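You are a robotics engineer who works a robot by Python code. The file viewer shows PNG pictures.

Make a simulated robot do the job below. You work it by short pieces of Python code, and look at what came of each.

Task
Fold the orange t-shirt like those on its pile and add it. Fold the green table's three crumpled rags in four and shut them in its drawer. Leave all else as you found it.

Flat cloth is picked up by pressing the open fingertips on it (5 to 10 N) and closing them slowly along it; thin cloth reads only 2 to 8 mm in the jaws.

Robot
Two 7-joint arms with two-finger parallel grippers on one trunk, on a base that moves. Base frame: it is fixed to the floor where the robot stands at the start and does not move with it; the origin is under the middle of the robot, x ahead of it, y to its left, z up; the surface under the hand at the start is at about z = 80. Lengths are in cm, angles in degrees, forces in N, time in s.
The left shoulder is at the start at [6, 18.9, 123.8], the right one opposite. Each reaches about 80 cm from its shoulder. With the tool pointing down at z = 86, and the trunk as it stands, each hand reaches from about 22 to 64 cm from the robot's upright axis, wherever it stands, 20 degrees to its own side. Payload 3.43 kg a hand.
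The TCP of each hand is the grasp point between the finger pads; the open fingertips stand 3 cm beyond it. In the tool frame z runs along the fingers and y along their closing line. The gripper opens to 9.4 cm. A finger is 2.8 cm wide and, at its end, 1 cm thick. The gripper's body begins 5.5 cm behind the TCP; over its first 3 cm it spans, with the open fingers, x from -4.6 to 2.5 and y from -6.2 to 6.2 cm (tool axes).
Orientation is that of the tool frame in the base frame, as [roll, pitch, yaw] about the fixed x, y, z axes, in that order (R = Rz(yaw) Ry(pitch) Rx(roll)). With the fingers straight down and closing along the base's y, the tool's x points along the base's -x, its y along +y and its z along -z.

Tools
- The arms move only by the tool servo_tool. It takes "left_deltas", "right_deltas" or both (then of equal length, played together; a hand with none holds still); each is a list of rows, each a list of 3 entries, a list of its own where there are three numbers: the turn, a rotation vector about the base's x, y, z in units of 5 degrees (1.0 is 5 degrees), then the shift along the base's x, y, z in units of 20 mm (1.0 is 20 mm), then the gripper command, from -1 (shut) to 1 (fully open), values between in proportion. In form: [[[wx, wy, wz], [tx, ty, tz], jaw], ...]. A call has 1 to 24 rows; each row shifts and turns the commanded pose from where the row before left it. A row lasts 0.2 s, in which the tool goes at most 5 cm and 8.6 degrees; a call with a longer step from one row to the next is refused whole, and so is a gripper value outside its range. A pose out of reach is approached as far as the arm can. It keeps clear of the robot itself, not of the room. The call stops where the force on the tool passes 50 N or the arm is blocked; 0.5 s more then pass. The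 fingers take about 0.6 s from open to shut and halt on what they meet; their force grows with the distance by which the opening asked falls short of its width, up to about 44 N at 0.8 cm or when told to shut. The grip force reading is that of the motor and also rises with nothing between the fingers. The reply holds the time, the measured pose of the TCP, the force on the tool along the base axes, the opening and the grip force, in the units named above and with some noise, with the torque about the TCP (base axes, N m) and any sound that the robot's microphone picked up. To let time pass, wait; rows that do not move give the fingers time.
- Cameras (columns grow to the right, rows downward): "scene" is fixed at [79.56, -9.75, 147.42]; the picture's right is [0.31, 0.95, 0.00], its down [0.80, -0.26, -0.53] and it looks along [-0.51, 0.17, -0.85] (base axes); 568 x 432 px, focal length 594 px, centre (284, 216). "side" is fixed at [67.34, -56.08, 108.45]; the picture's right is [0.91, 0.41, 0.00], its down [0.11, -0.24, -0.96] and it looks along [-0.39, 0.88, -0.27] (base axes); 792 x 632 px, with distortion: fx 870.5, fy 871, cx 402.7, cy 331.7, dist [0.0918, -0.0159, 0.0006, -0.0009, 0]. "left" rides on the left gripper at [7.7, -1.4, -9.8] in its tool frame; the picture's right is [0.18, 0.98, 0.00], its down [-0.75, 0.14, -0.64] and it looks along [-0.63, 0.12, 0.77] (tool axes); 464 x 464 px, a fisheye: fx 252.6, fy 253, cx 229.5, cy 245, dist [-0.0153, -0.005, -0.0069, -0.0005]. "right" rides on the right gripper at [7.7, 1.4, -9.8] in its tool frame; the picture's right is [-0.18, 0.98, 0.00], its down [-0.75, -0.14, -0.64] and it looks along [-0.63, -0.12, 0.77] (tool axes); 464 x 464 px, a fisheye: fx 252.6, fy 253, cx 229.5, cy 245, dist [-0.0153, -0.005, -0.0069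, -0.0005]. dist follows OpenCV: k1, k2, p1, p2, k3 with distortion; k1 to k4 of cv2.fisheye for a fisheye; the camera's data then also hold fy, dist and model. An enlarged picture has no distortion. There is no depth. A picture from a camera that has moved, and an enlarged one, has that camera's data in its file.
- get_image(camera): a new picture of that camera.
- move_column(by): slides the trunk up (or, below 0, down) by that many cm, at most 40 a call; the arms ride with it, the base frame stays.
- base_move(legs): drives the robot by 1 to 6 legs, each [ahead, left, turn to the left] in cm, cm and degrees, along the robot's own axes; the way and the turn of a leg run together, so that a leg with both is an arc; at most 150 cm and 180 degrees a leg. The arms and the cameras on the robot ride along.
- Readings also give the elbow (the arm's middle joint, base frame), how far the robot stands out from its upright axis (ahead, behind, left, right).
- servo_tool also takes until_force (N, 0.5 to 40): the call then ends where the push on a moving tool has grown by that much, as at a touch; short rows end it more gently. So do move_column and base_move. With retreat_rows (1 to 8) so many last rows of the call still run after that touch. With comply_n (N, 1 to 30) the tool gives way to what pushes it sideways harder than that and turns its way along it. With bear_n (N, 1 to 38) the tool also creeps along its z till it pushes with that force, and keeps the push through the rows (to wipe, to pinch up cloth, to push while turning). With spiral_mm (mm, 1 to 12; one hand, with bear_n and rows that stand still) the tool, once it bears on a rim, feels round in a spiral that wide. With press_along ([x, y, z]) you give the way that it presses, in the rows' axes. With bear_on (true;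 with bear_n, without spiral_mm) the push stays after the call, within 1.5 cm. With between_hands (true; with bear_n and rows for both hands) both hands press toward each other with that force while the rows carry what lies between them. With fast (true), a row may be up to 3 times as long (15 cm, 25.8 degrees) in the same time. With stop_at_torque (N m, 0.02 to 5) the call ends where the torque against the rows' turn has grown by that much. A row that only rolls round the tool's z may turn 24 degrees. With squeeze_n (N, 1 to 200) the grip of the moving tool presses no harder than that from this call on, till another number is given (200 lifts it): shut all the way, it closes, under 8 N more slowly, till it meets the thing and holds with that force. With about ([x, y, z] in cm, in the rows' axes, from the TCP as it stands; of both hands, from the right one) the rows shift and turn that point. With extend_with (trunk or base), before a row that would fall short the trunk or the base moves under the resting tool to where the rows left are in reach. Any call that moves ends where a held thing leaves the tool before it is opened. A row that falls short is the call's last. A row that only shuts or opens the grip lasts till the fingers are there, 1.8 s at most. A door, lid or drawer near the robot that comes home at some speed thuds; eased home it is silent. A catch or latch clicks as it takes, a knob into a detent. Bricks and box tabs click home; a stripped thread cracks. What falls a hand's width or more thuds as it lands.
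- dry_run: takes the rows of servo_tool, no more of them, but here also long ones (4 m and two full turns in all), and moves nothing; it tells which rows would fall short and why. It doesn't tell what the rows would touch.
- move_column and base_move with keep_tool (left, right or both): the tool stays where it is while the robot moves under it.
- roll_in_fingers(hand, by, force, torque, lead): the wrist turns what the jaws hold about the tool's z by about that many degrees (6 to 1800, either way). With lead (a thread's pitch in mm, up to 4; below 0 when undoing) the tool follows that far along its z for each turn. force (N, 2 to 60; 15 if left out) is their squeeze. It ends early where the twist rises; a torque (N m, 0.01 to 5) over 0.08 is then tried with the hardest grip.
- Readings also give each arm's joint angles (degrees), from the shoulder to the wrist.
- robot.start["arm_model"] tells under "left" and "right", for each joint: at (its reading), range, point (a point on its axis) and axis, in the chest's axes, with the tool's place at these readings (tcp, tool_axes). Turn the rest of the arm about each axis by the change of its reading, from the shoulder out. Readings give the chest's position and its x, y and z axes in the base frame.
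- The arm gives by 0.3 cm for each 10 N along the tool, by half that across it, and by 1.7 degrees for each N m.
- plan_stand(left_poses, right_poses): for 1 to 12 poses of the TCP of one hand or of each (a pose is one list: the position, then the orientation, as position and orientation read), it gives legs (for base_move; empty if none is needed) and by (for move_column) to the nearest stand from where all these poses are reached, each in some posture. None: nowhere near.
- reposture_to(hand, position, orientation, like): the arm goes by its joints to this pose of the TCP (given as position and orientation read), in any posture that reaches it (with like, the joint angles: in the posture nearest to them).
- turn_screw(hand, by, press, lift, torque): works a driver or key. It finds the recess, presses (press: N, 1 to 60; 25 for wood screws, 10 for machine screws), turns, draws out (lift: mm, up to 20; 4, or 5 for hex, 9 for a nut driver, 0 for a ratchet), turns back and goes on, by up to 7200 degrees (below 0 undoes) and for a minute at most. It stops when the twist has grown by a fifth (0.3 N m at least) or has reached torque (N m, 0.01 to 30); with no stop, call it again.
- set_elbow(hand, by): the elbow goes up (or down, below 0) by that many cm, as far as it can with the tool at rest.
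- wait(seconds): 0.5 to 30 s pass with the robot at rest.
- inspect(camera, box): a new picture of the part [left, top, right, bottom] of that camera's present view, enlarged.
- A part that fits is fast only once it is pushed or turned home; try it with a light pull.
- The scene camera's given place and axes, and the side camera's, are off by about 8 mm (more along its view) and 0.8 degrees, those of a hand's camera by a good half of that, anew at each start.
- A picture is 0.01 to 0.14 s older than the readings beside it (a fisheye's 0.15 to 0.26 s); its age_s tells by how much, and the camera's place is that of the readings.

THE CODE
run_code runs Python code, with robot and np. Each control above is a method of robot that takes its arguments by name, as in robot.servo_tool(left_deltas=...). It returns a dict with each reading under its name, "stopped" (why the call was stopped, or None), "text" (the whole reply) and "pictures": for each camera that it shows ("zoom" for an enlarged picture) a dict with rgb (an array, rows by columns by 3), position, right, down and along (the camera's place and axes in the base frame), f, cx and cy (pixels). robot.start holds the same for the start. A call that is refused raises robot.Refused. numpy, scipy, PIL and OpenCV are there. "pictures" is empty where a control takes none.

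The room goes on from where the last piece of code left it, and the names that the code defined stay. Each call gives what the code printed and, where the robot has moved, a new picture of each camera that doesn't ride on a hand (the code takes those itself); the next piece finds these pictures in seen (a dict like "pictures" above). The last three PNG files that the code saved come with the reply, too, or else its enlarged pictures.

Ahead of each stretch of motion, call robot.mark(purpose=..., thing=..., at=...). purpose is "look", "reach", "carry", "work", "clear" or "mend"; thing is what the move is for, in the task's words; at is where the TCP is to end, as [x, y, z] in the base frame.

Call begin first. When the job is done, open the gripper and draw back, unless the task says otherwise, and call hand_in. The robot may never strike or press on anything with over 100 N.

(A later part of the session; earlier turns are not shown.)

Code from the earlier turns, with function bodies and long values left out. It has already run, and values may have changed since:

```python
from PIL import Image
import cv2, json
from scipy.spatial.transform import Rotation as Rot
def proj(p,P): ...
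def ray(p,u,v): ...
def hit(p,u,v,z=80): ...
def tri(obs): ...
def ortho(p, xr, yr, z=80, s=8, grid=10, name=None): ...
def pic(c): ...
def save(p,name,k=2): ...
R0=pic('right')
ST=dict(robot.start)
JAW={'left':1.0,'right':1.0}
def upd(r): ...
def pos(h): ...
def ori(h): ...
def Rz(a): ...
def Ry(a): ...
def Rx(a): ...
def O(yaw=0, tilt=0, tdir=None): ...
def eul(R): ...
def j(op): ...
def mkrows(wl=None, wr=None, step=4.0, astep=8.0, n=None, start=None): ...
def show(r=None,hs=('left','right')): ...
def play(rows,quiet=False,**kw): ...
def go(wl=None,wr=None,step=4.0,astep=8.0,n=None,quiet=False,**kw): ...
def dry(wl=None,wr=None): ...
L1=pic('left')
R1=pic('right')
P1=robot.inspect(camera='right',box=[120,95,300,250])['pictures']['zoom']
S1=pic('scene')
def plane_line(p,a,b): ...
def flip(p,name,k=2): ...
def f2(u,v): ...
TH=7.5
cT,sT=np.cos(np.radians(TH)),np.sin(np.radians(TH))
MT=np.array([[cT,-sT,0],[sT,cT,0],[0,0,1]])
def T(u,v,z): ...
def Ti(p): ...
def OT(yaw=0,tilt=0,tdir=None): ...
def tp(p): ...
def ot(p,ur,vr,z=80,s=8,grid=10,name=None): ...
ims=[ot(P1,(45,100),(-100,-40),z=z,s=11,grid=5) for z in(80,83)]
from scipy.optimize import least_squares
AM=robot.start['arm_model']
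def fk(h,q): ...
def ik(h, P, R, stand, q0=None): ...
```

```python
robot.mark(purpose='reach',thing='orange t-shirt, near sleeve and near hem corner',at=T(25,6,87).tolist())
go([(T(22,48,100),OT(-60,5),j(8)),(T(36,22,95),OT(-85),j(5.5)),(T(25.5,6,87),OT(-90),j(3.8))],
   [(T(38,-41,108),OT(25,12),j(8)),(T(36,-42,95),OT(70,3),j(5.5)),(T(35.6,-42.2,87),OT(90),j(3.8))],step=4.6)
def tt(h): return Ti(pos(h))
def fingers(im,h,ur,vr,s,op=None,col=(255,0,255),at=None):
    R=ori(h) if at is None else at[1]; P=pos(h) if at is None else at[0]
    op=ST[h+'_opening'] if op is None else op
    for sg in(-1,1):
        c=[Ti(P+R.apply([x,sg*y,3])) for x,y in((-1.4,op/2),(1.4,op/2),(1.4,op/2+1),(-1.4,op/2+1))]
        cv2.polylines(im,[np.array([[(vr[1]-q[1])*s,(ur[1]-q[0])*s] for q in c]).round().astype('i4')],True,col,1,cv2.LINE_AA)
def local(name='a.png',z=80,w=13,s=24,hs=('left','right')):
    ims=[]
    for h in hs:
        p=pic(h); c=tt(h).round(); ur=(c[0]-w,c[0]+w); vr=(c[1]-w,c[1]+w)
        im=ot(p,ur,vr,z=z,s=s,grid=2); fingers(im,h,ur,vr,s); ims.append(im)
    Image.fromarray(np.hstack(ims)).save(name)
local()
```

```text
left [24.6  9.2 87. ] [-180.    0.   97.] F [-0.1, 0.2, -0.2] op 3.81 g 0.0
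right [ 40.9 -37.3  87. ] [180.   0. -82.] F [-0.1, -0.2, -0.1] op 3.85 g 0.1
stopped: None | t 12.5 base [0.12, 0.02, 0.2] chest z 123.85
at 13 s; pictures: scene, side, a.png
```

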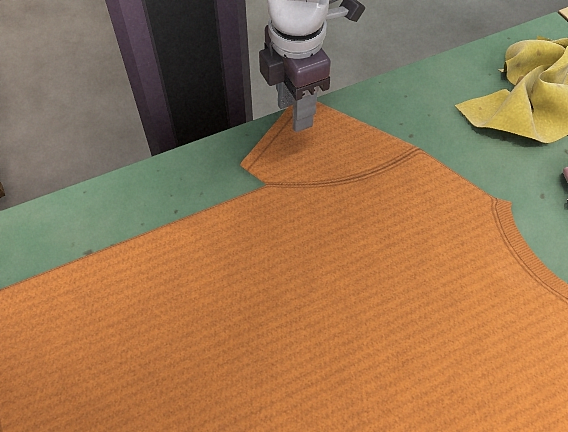

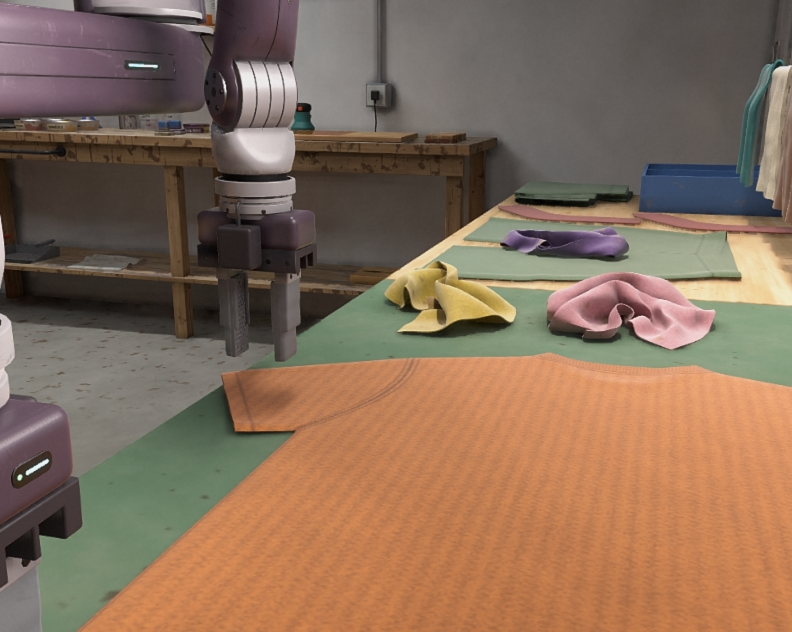

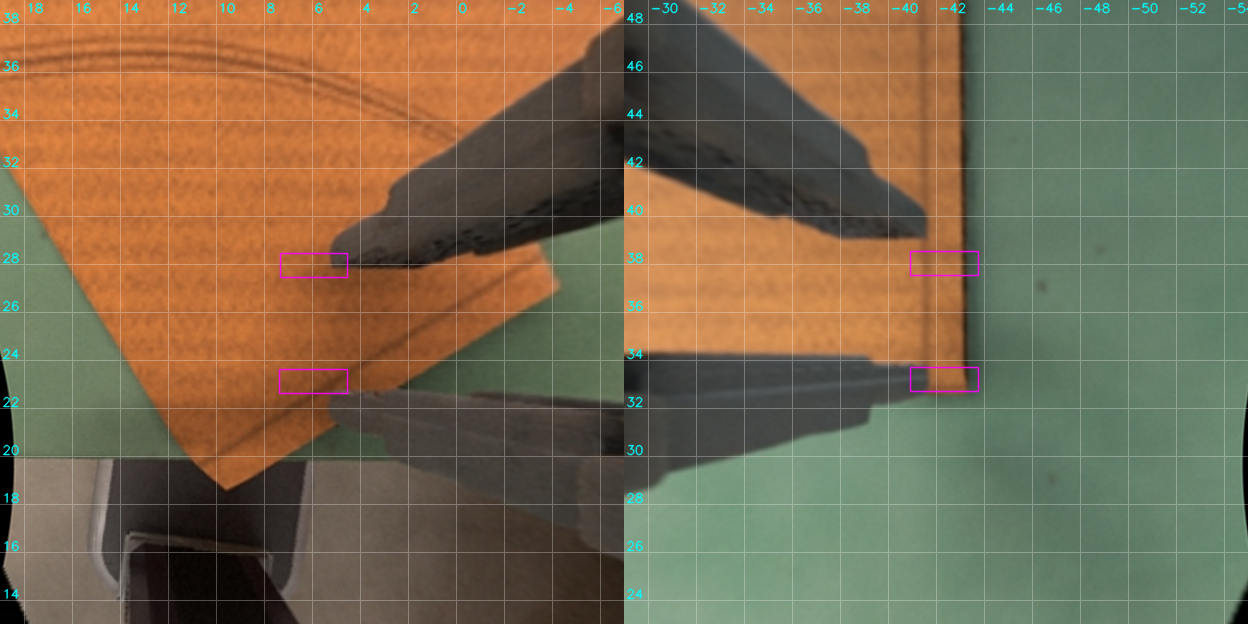

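```python
robot.mark(purpose='reach',thing='orange t-shirt, near sleeve and near hem corner',at=T(25.2,6,83).tolist())
go([(T(25.2,6,84),OT(-90))],[(T(35.8,-41.4,84),OT(90))],step=2)
def pinch(hs,shift=None,F=7,nclose=7,nwait=3):
    rows={}
    for h in hs:
        g0=JAW[h]; sh=np.zeros(3) if not shift or h not in shift else np.asarray(shift[h],float)
        rows[h]=[[[0,0,0],[0,0,0],g0]]*nwait+[[[0,0,0],(sh/nclose/2).tolist(),float(g0+(-1-g0)*(k+1)/nclose)] for k in range(nclose)]+[[[0,0,0],[0,0,0],-1.]]*2
    return play(rows,bear_n=F)
r=pinch(('left','right'),{'left':T(1.5,0,0),'right':T(1.5,0,0)})
print(r['text'])
ims=[pic(h)['rgb'] for h in('left','right')]; Image.fromarray(np.hstack(ims)).resize((1392,696),Image.LANCZOS).save('a.png')
```

```text
left [24.2  9.2 84. ] [-180.    0.   97.] F [-0.2, 0.1, 0.4] op 3.81 g 0.0
right [ 40.9 -36.4  84. ] [-180.    0.  -82.] F [0.0, -0.1, 0.2] op 3.85 g 0.1
stopped: None | t 13.4 base [0.12, 0.02, 0.2] chest z 123.86
left [25.6  9.5 83.3] [-180.    0.   98.] F [-1.0, 1.2, 10.2] op 0.33 g 44.0
right [ 42.3 -36.2  83.7] [180.  -0. -83.] F [-2.1, -0.2, 7.5] op 0.63 g 9.5
stopped: None | t 16.0 base [0.12, 0.02, 0.2] chest z 123.86
time: 16.0
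left_position: [25.62, 9.54, 83.34]
left_orientation: [-179.7, 0.0, 97.6]
left_ft_force: [-1.0, 1.2, 10.2]
left_mean force: [-1.47, 0.3, 6.28]
left_torque: [0.01, -0.01, 0.01]
left_opening: 0.33
left_grasp_force: 44.0
left_joint angles: [-25.2, 39.6, 56.9, 98.7, -0.6, -15.0, -56.6]
left_elbow: [29.1, 8.01, 130.9]
right_position: [42.3, -36.17, 83.72]
right_orientation: [180.0, -0.2, -82.7]
right_ft_force: [-2.1, -0.2, 7.5]
right_mean force: [-2.03, -0.38, 7.53]
right_torque: [0.01, -0.03, 0.01]
right_opening: 0.63
right_grasp_force: 9.5
right_joint angles: [25.3, 58.4, 29.1, 76.9, -0.6, 15.4, -122.1]
right_elbow: [32.72, -31.5, 129.4]
left joints allow a turn about the tool's z of: [110.0, -230.0]
right joints allow a turn about the tool's z of: [290.0, -50.0]
trunk travel left (down, up): [-81.1, 17.9]
robot x, y, heading: [0.12, 0.02, 0.2]
stands out: [47.0, 23.0, 28.0, 46.0]
chest position: [0.04, -0.08, 123.86]
chest axes: [[1.0, 0.0, -0.0002], [0.0, 1.0, 0.0005], [0.0002, -0.0005, 1.0]]
at 16 s; pictures: scene, side, a.png
```

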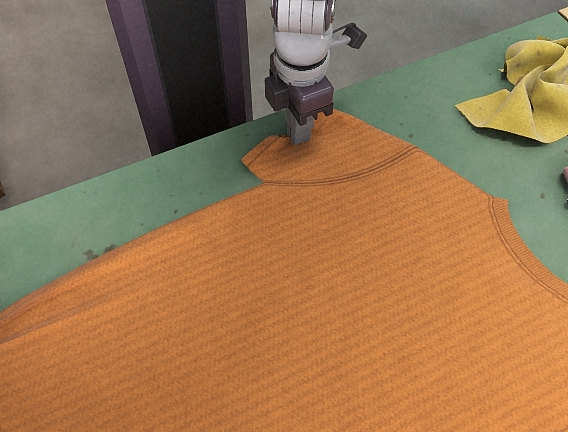

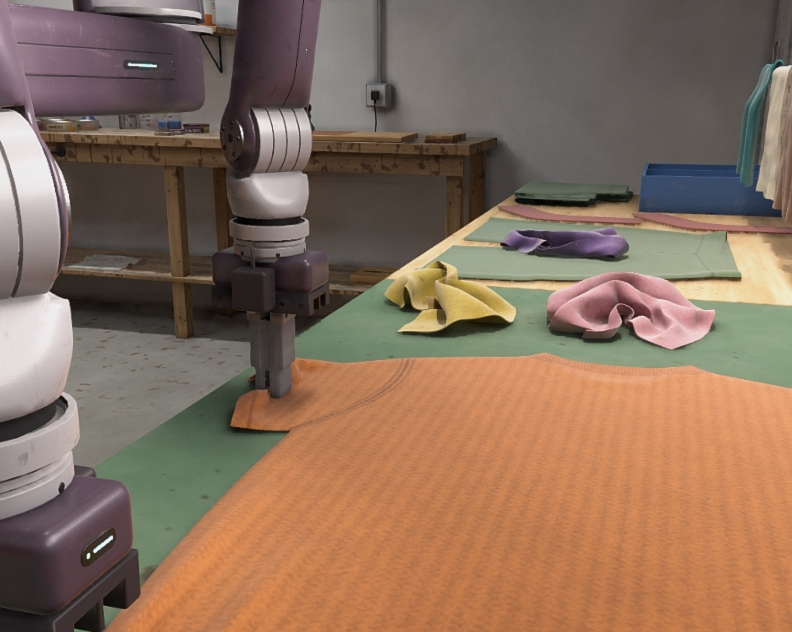

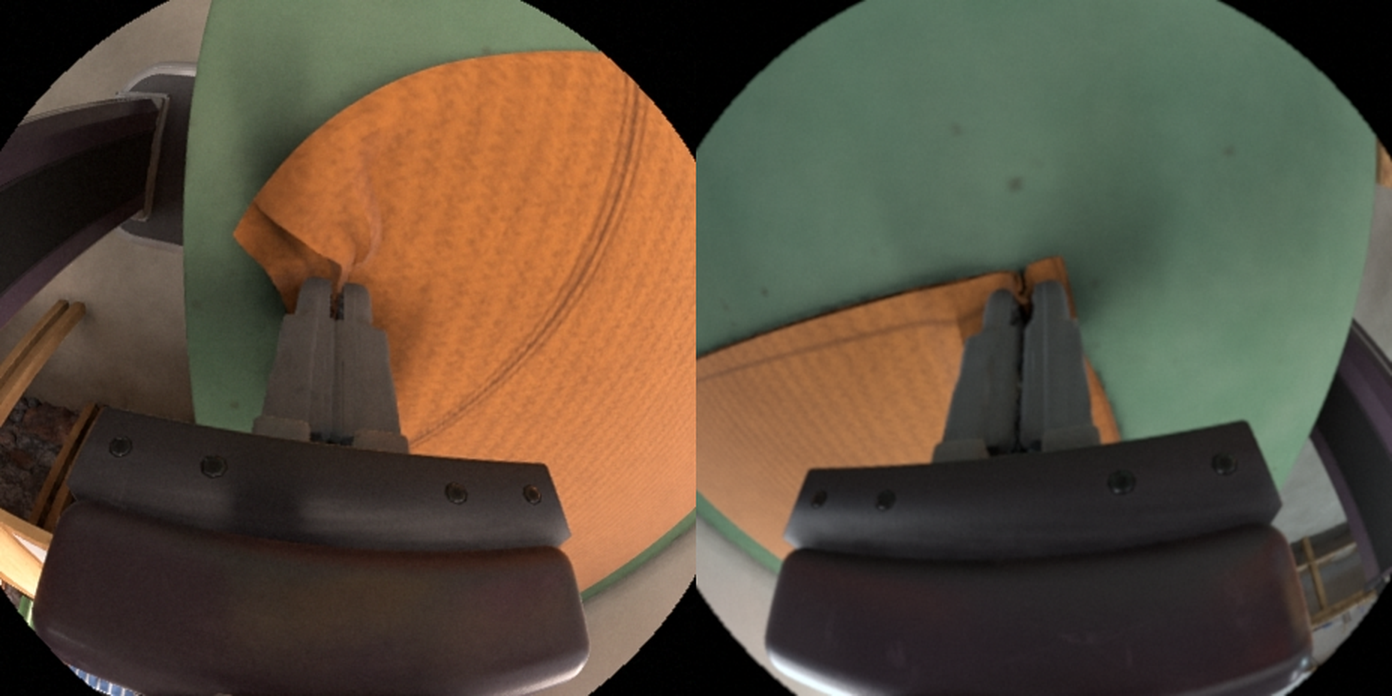

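```python
a=robot.inspect(camera='left',box=[140,90,300,250])['pictures']['zoom']
b=robot.inspect(camera='right',box=[150,130,290,270])['pictures']['zoom']
Image.fromarray(np.hstack([a['rgb'],b['rgb']])).resize((1392,696),Image.LANCZOS).save('a.png')
c=robot.inspect(camera='side',box=[210,330,350,450])['pictures']['zoom']; save(c,'b.png',1)
```

```text
at 16 s; pictures: a.png, b.png
```

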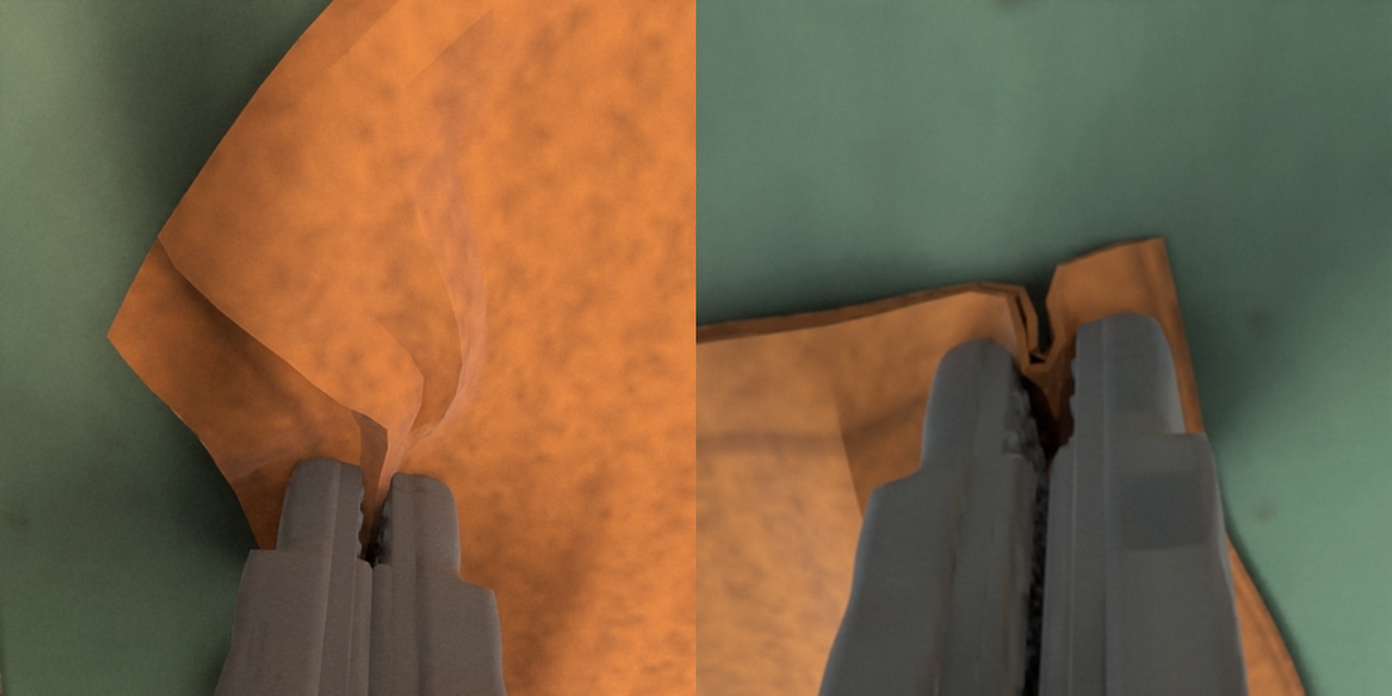

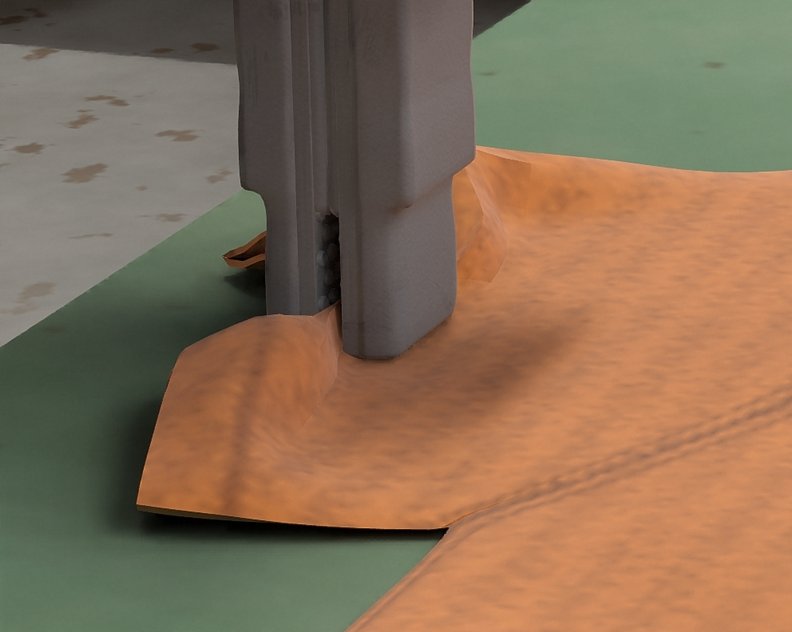

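```python
def arc(p0,p1,h,N=12):
    p0=np.array(p0,float);p1=np.array(p1,float); out=[]
    for k in range(1,N+1):
        a=np.pi*k/N; s=(1-np.cos(a))/2
        out.append(p0+(p1-p0)*s+np.array([0,0,h*np.sin(a)]))
    return out
eL=T(59.6,6.2,84.9); eR=T(49.0,-41.4,85.0)
robot.mark(purpose='work',thing='orange t-shirt: fold the near side in',at=eL.tolist())
aL=arc(pos('left'),eL,13.2,14); aR=arc(pos('right'),eR,4.8,14)
go([(p,) for p in aL],[(p,) for p in aR],step=4)
ims=[pic(h)['rgb'] for h in('left','right')]; Image.fromarray(np.hstack(ims)).resize((1392,696),Image.LANCZOS).save('a.png')
ot(pic('scene'),(20,80),(-45,40),s=12,grid=5,name='b.png')
```

```text
left [58.4 13.9 84.6] [-180.    0.   98.] F [0.1, 0.0, 0.3] op 0.33 g 44.4
right [ 54.1 -34.6  84.8] [-180.   -0.  -83.] F [-0.2, -0.2, 2.4] op 0.63 g 9.2
stopped: None | t 20.2 base [0.12, 0.02, 0.2] chest z 123.58
at 20 s; pictures: scene, side, a.png, b.png
```

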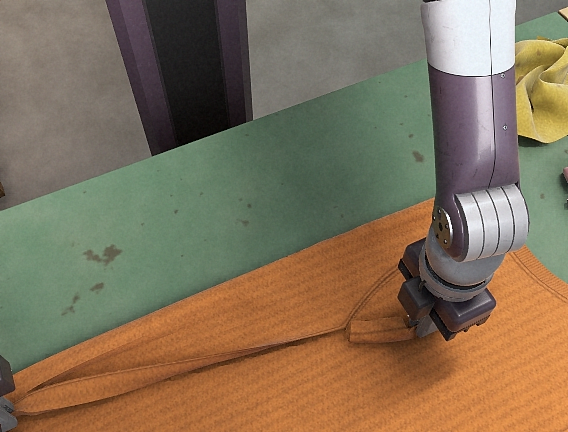

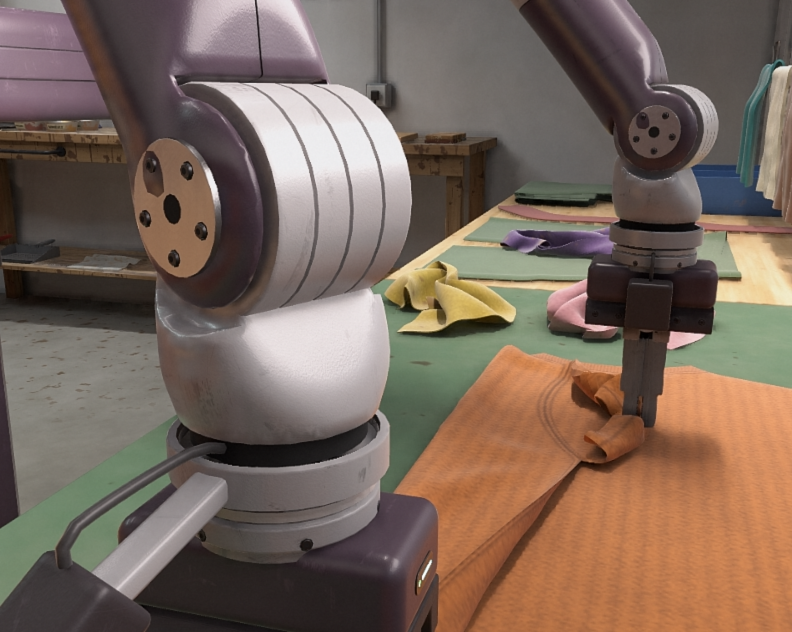

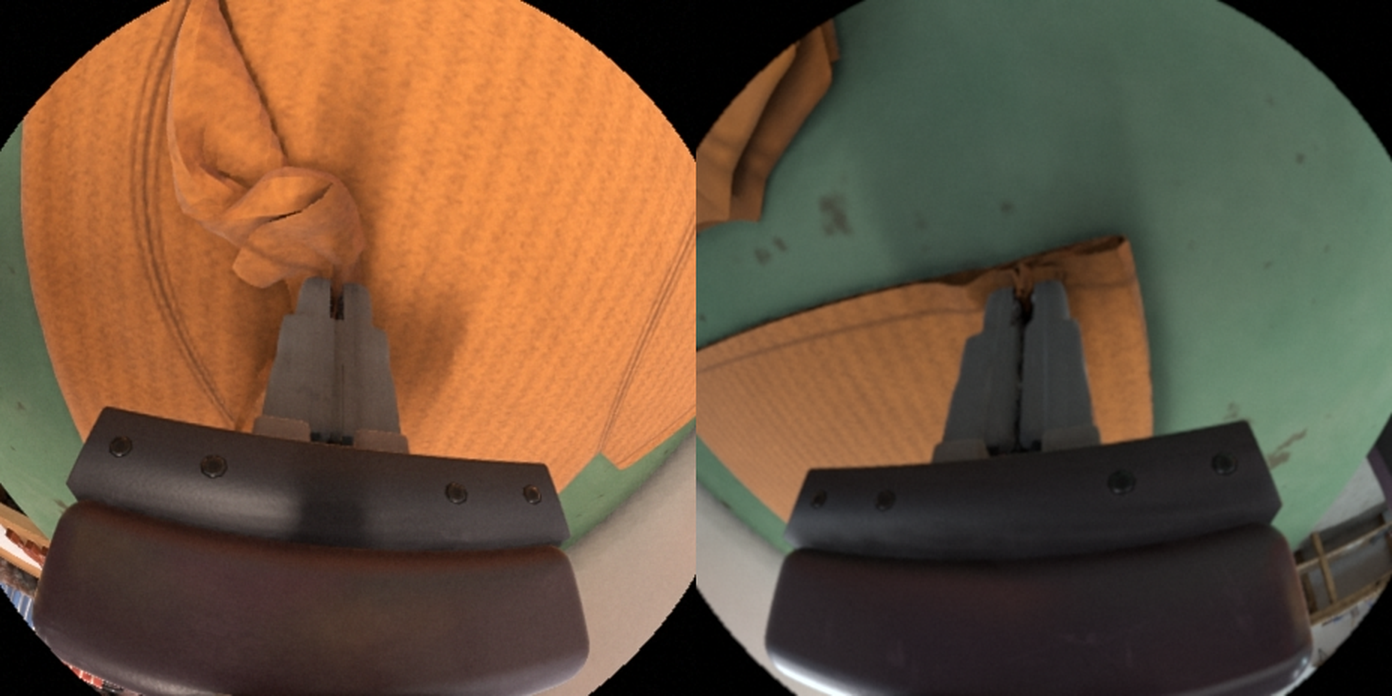

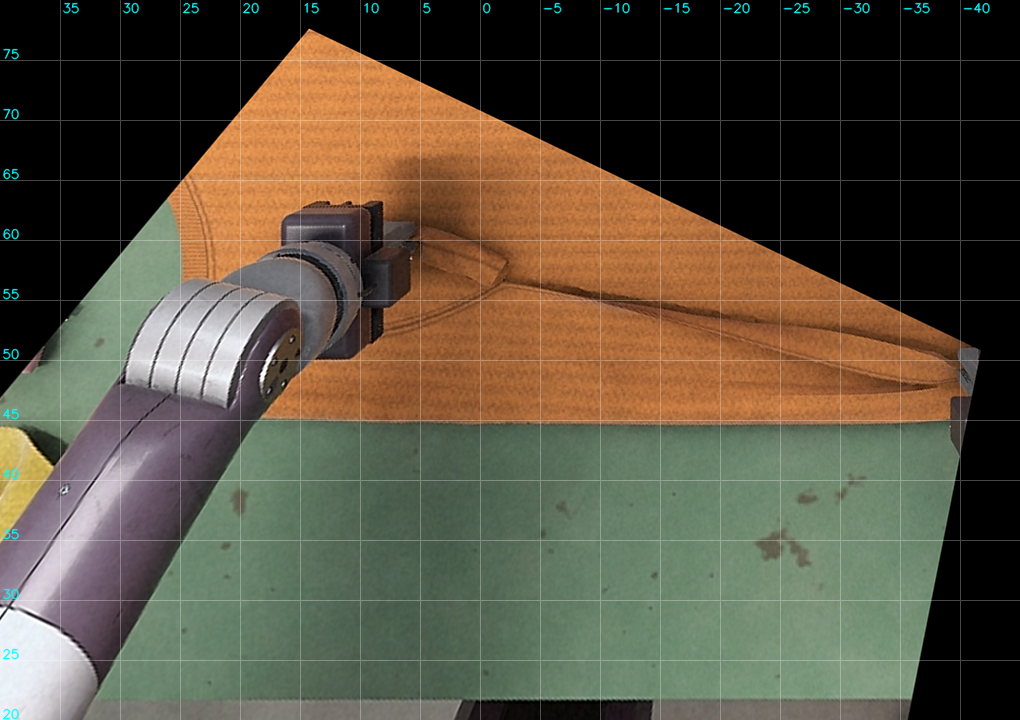

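```python
robot.mark(purpose='clear',thing='orange t-shirt',at=(pos('left')+T(0,0,14)).tolist())
pl,pr=pos('left'),pos('right')
go([(pl+T(1.2,0,0.6),None,j(3)),(pl+T(2,0,5),None,j(3.8)),(pl+T(-3,2,16),None,j(3.8))],[(pr+T(1.2,0,0.6),None,j(3)),(pr+T(3,0,5),None,j(3.8)),(pr+T(3,0,16),None,j(3.8))],n=[4,2,3])
def both(name='a.png',k=1.5):
    ps=[pic(h) for h in('left','right')]; Image.fromarray(np.hstack([p['rgb'] for p in ps])).resize((int(928*k),int(464*k)),Image.LANCZOS).save(name); return ps
ps=both()
Image.fromarray(np.vstack([ot(p,(35,100),(-55,35),z=80.5,s=10,grid=5) for p in ps])).save('b.png')
```

```text
left [ 55.1  15.4 100.7] [180.   0.  98.] F [-0.4, -0.1, -0.2] op 3.81 g 0.0
right [ 57.  -34.3 100.8] [180.   0. -83.] F [-0.2, -0.2, -0.2] op 3.85 g 0.0
stopped: None | t 23.3 base [0.12, 0.02, 0.2] chest z 123.58
at 23 s; pictures: scene, side, a.png, b.png
```

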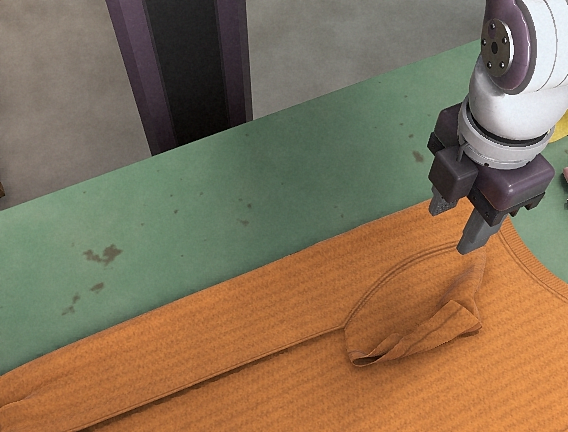

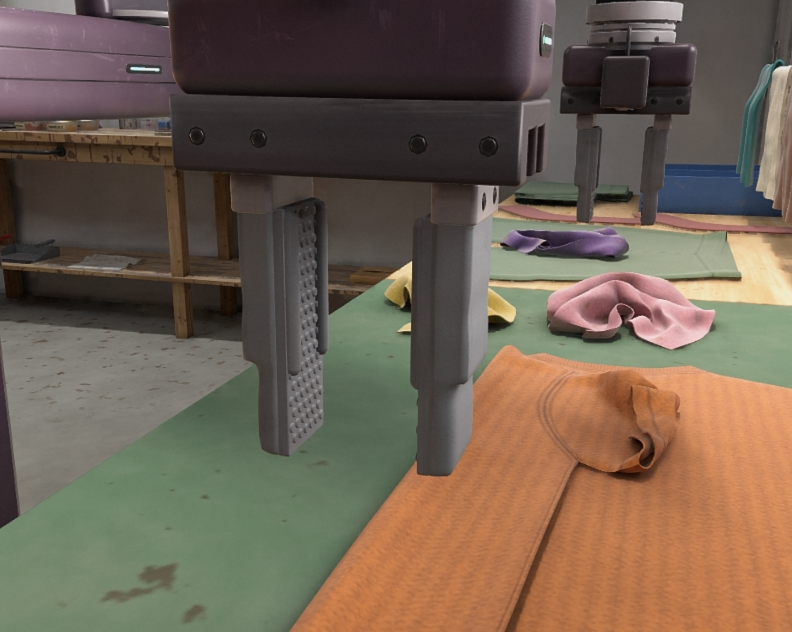

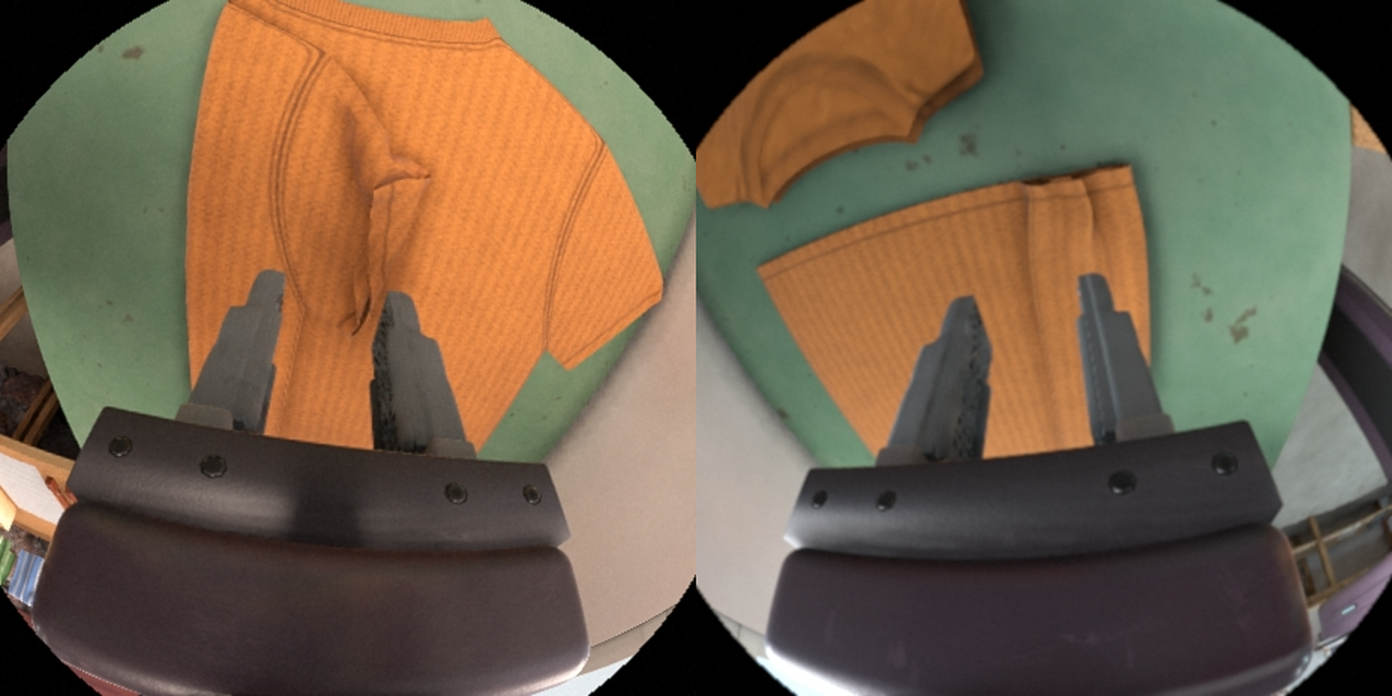

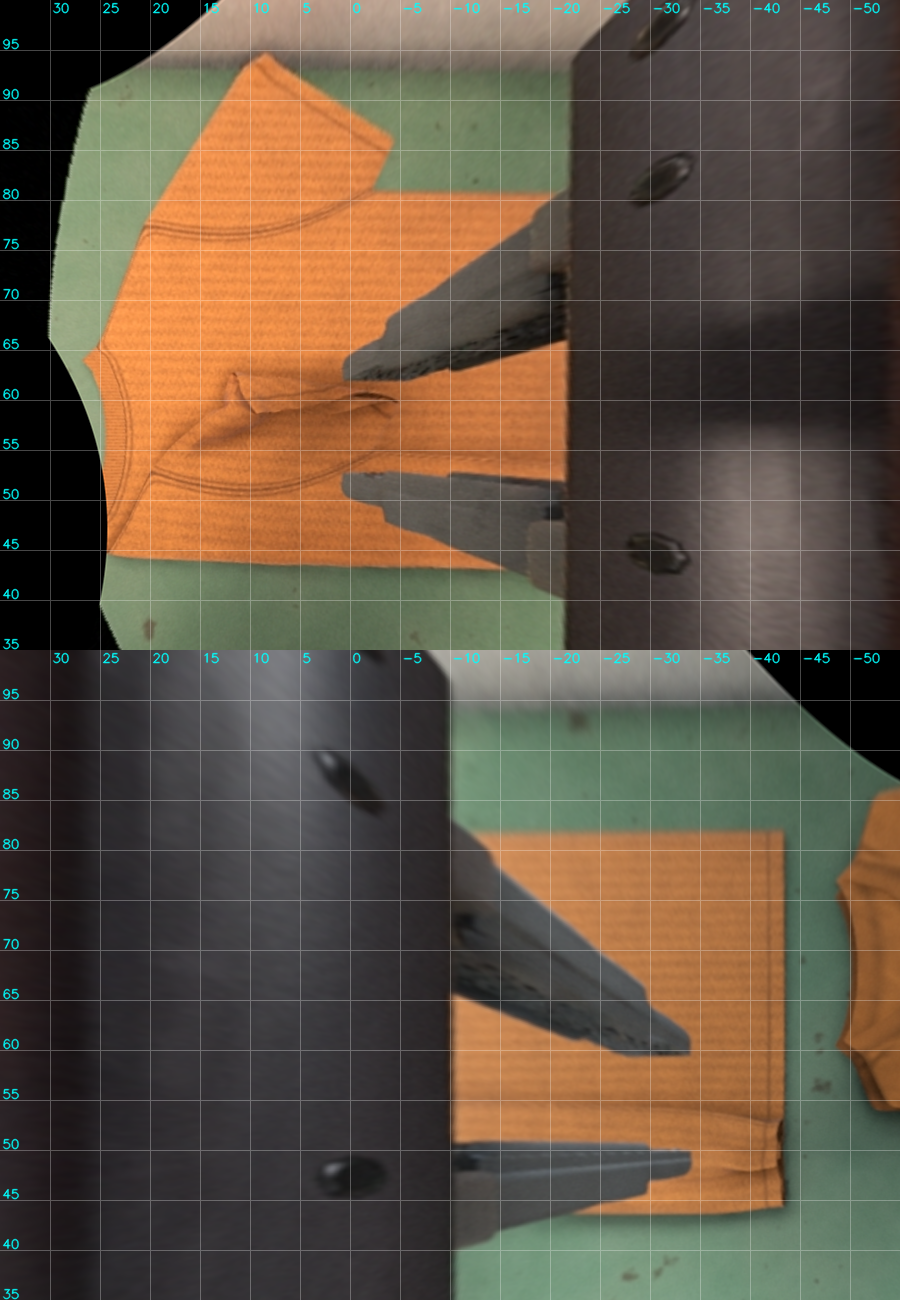

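```python
a=robot.inspect(camera='scene',box=[320,240,510,390])['pictures']['zoom']; save(a,'a.png',1.5)
b=robot.inspect(camera='side',box=[530,345,710,490])['pictures']['zoom']; save(b,'b.png',1)
```

```text
at 23 s; pictures: a.png, b.png
```

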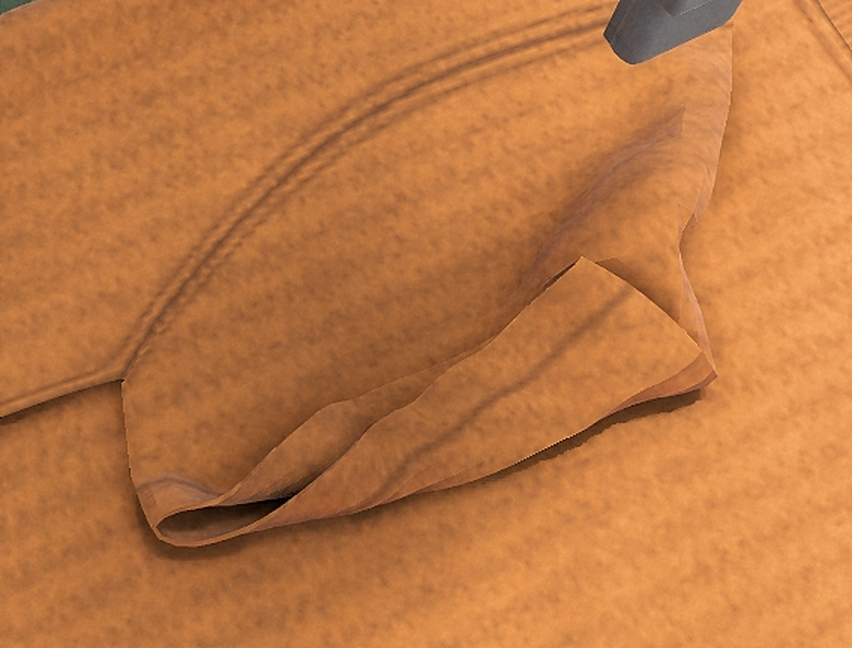

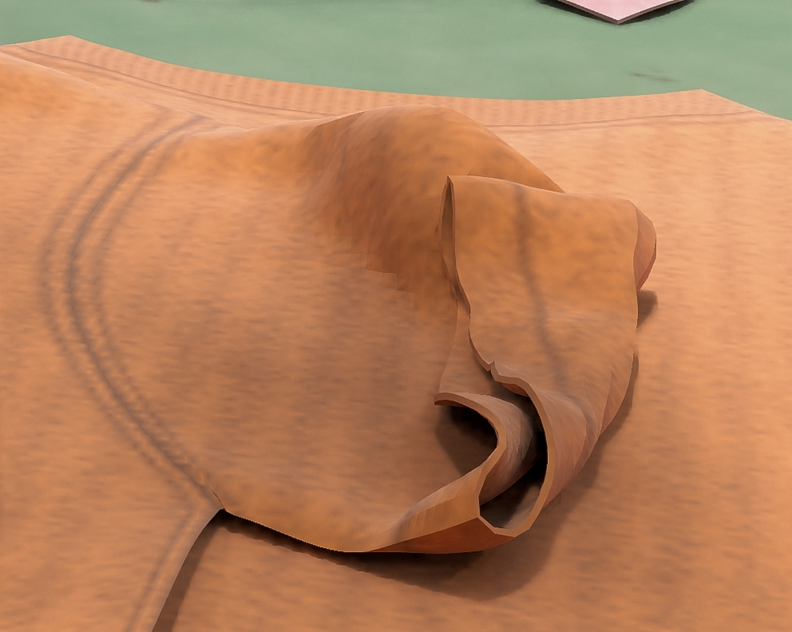

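```python
for st in[(24,-17,0,123.6),(24,-17,0,118),(24,-17,0,114),(24,-15,-4,116)]:
    print(st,[ik('left',T(u,3,83.4),OT(-90),st)[0] for u in(85,86,87,88)],ik('right',T(80,-41.4,83.6),OT(90),st)[0],ik('left',T(54,7,84.3),OT(-90),st),ik('left',T(56,3,85),OT(-90,35,0),st)[0])
def stand():
    b=ST['robot x, y, heading']; q=Ti([b[0],b[1],0]); return np.array([q[0],q[1],b[2]-TH,ST['chest position'][2]])
def leg_to(u,v,hd):
    b=ST['robot x, y, heading']; d=T(u,v,0)[:2]-np.array(b[:2]); th=hd+TH-b[2]
    a=np.radians(b[2]+th/2); k=1 if abs(th)<1e-3 else np.radians(th/2)/np.sin(np.radians(th/2))
    return [float(k*(np.cos(a)*d[0]+np.sin(a)*d[1])),float(k*(-np.sin(a)*d[0]+np.cos(a)*d[1])),float(th)]
print(stand(),leg_to(23.5,-16,0))
```

```text
(24, -17, 0, 123.6) [0.0, 0.6, 1.2, 1.8] 0.0 (0.0, array([ 12.,  24.,  77.,  79., -41.,   0., -61.])) 0.1
(24, -17, 0, 118) [0.0, 0.2, 0.7, 1.3] 0.0 (0.0, array([  12.,   40.,   32.,  119.,    0.,  -11., -102.])) 0.0
(24, -17, 0, 114) [0.0, 0.3, 0.8, 1.3] 0.0 (0.0, array([  12.,   20.,   48.,  113.,    1.,   -0., -103.])) 0.0
(24, -15, -4, 116) [0.0, 0.0, 0.1, 0.6] 0.2 (0.0, array([ 13.,  13.,  64., 103., -36.,   0., -62.])) 0.0
[ 1.21583907e-01  4.16575416e-03 -7.30000000e+00  1.23580000e+02] [24.366319920012806, -14.493199454500136, 7.3]
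at 23 s; pictures: none, as the robot has not moved
```

```python
robot.mark(purpose='reach',thing='orange t-shirt, far side',at=pos('left').tolist())
r=upd(robot.base_move(legs=[leg_to(22.5,-15.5,-2)],keep_tool='left')); show(r); print(stand(),tt('left'),tt('right'),ST['stands out'])
ps=both()
```

```text
left [ 55.1  15.6 100.7] [-180.    0.   98.] F [-0.3, 0.4, -0.1] op 3.81 g 0.1
right [ 84.2 -41.1 100.8] [180.   0. -77.] F [0.2, -0.3, -0.1] op 3.85 g 0.0
stopped: None | t 29.2 base [24.5, -12.46, 5.6] chest z 123.58
[ 22.66404275 -15.55129468  -1.9        123.58      ] [ 56.6635152   8.2646322 100.68     ] [ 78.09989533 -51.77704172 100.76      ] [62.0, 26.0, 35.0, 44.0]
at 29 s; pictures: scene, side, a.png
```

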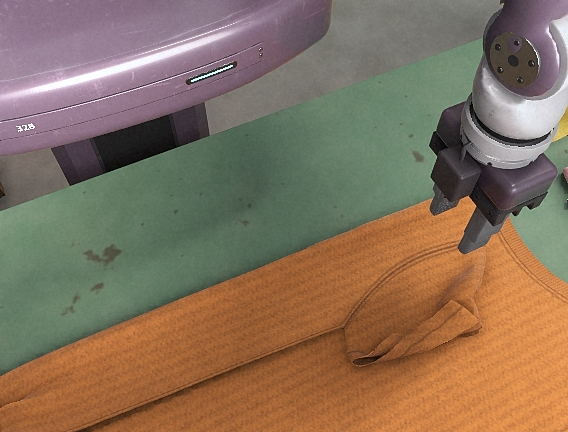

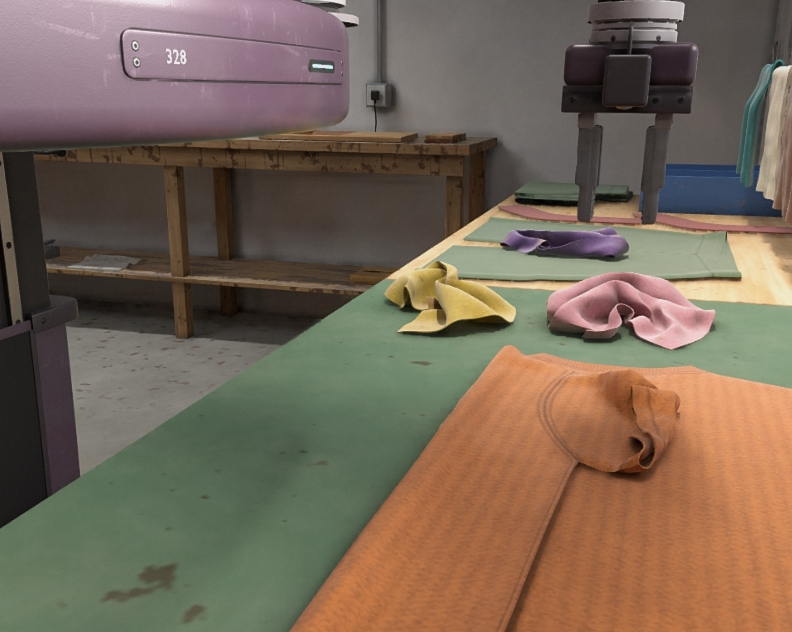

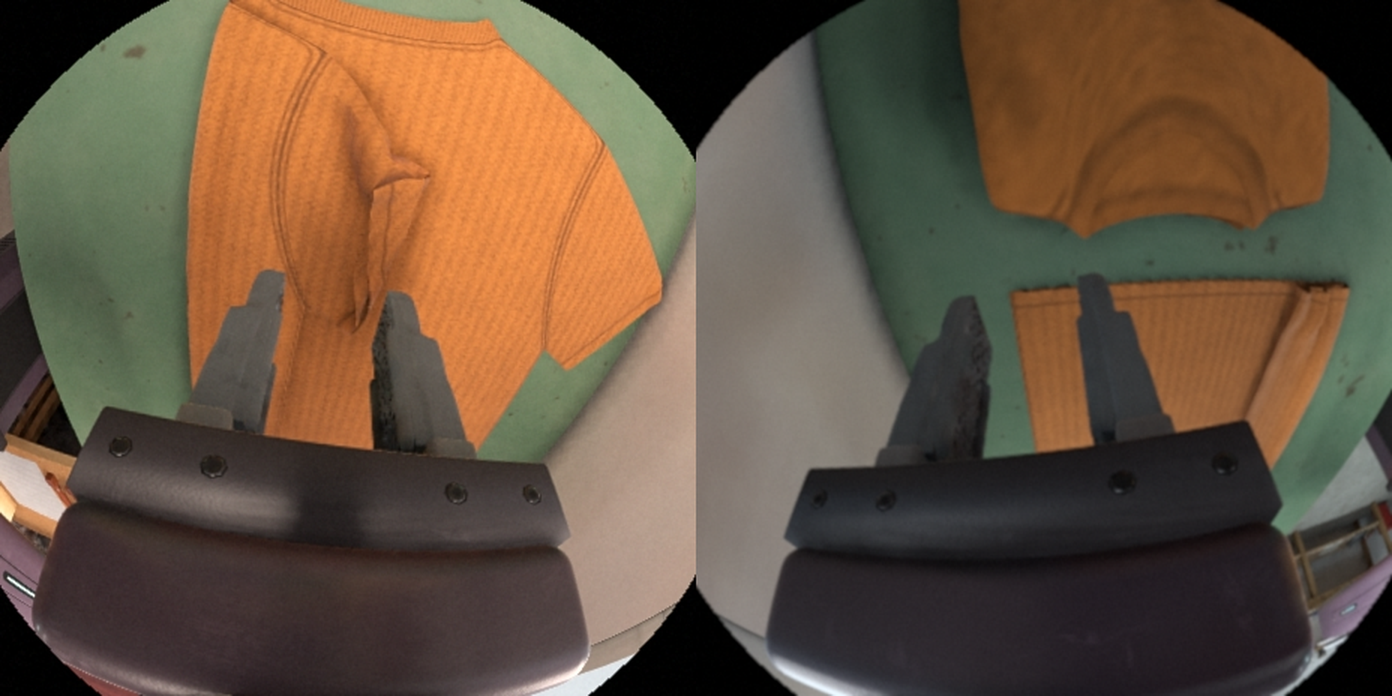

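```python
Rpile=ps[1]
robot.mark(purpose='work',thing='orange t-shirt: smooth the near sleeve',at=T(72,4,88).tolist())
w=[(T(53.5,8,88),OT(-90),j(2)),(T(54.5,7.5,84.4),OT(-90),j(1.5)),(T(60,7,84.3),OT(-90),j(1.5)),(T(67,6,84.4),OT(-90),j(1.5)),(T(73,5,90),OT(-90),j(3.8))]
dry(w)
go(w,n=[4,2,4,5,3])
ps=both()
```

```text
every row is in reach
left [71.8 14.4 89.9] [-180.   -0.   98.] F [-0.6, 0.2, 0.0] op 3.81 g 0.0
stopped: None | t 33.8 base [24.49, -12.46, 5.6] chest z 123.75
at 34 s; pictures: scene, side, a.png
```

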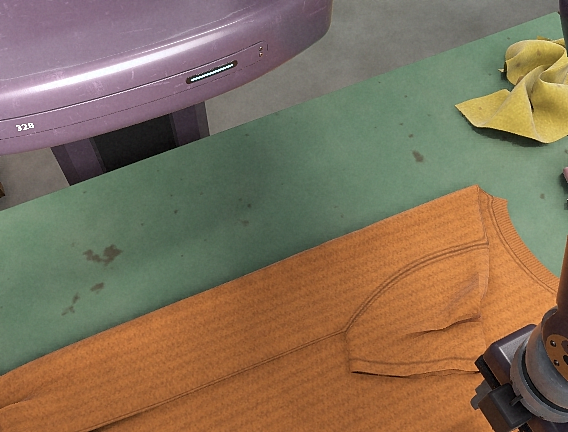

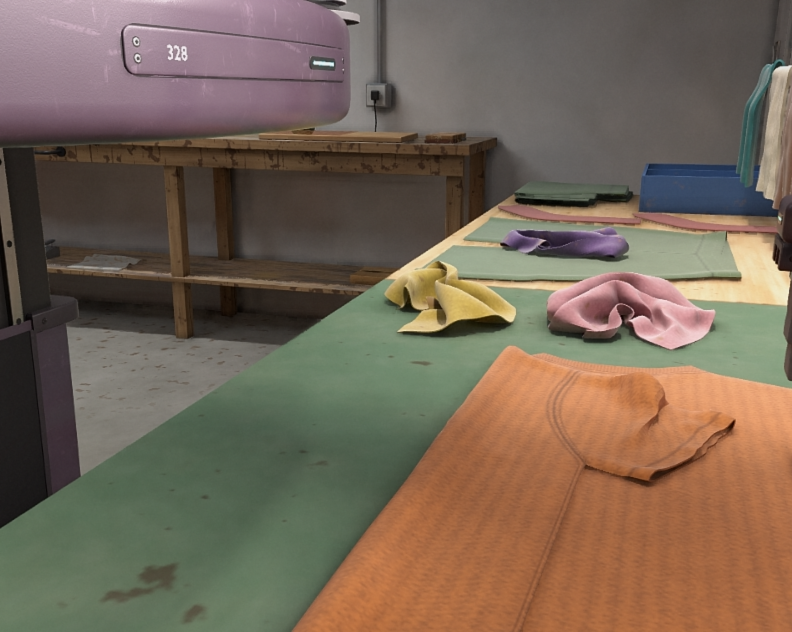

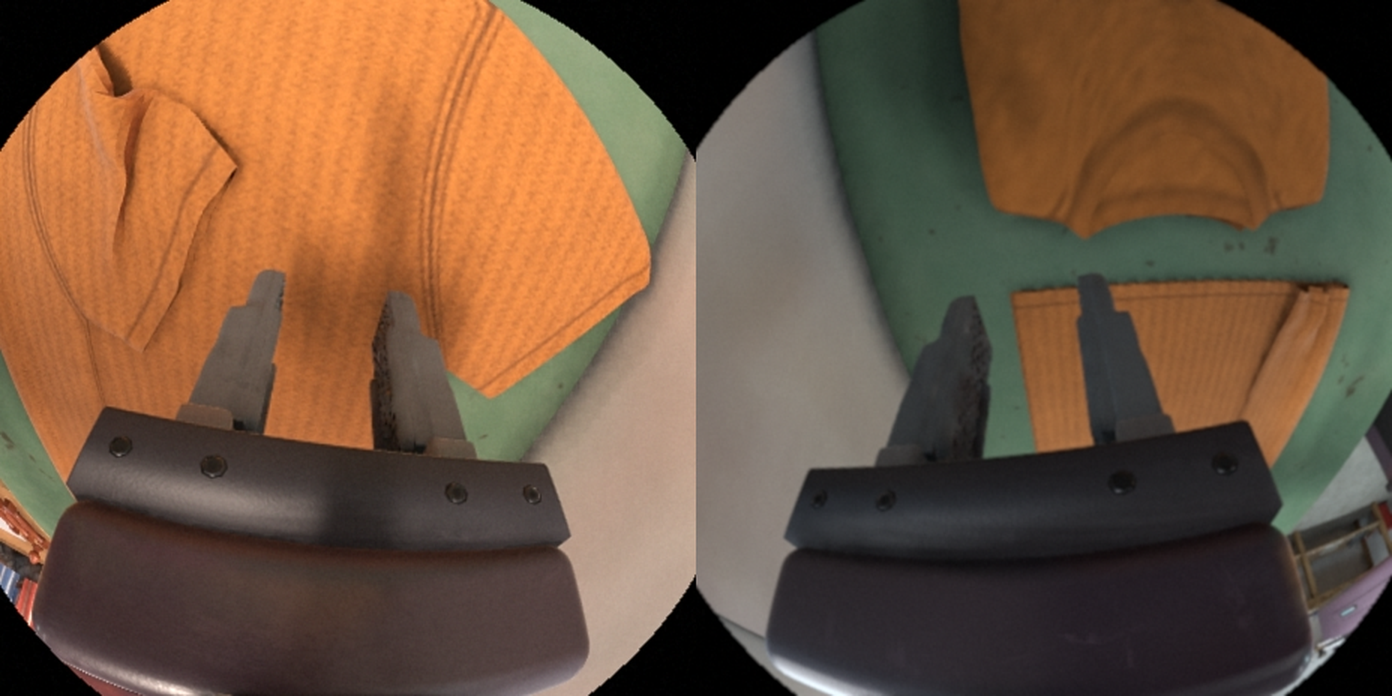

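```python
Image.fromarray(np.hstack([ot(ps[0],(50,100),(-15,30),z=80.4,s=14,grid=5),ot(ps[1],(50,100),(-75,-30),z=80.4,s=14,grid=5)])).save('a.png')
for u in(84,85,86):
    dry([(T(u,3,86),OT(-90)),(T(u,3,83.2),OT(-90))],[(T(79.5,-41.2,87),OT(90)),(T(79.5,-41.2,83.4),OT(90))])
```

```text
every row is in reach
every row is in reach
left hand would fall short: row 1, 2 (row 1: joint 6 at its end (1 is at the shoulder); short by 0.6 cm and 0.0 degrees; no clear posture reaches the last pose from here; it does with the base 10.0 cm ahead and 0.0 to the left; it does with the tool turned by [24.0, -18.0, 0.0] degrees about the base axes; with extend_with the robot looks for a place from which the rows are in reach)
at 34 s; pictures: scene, side, a.png
```

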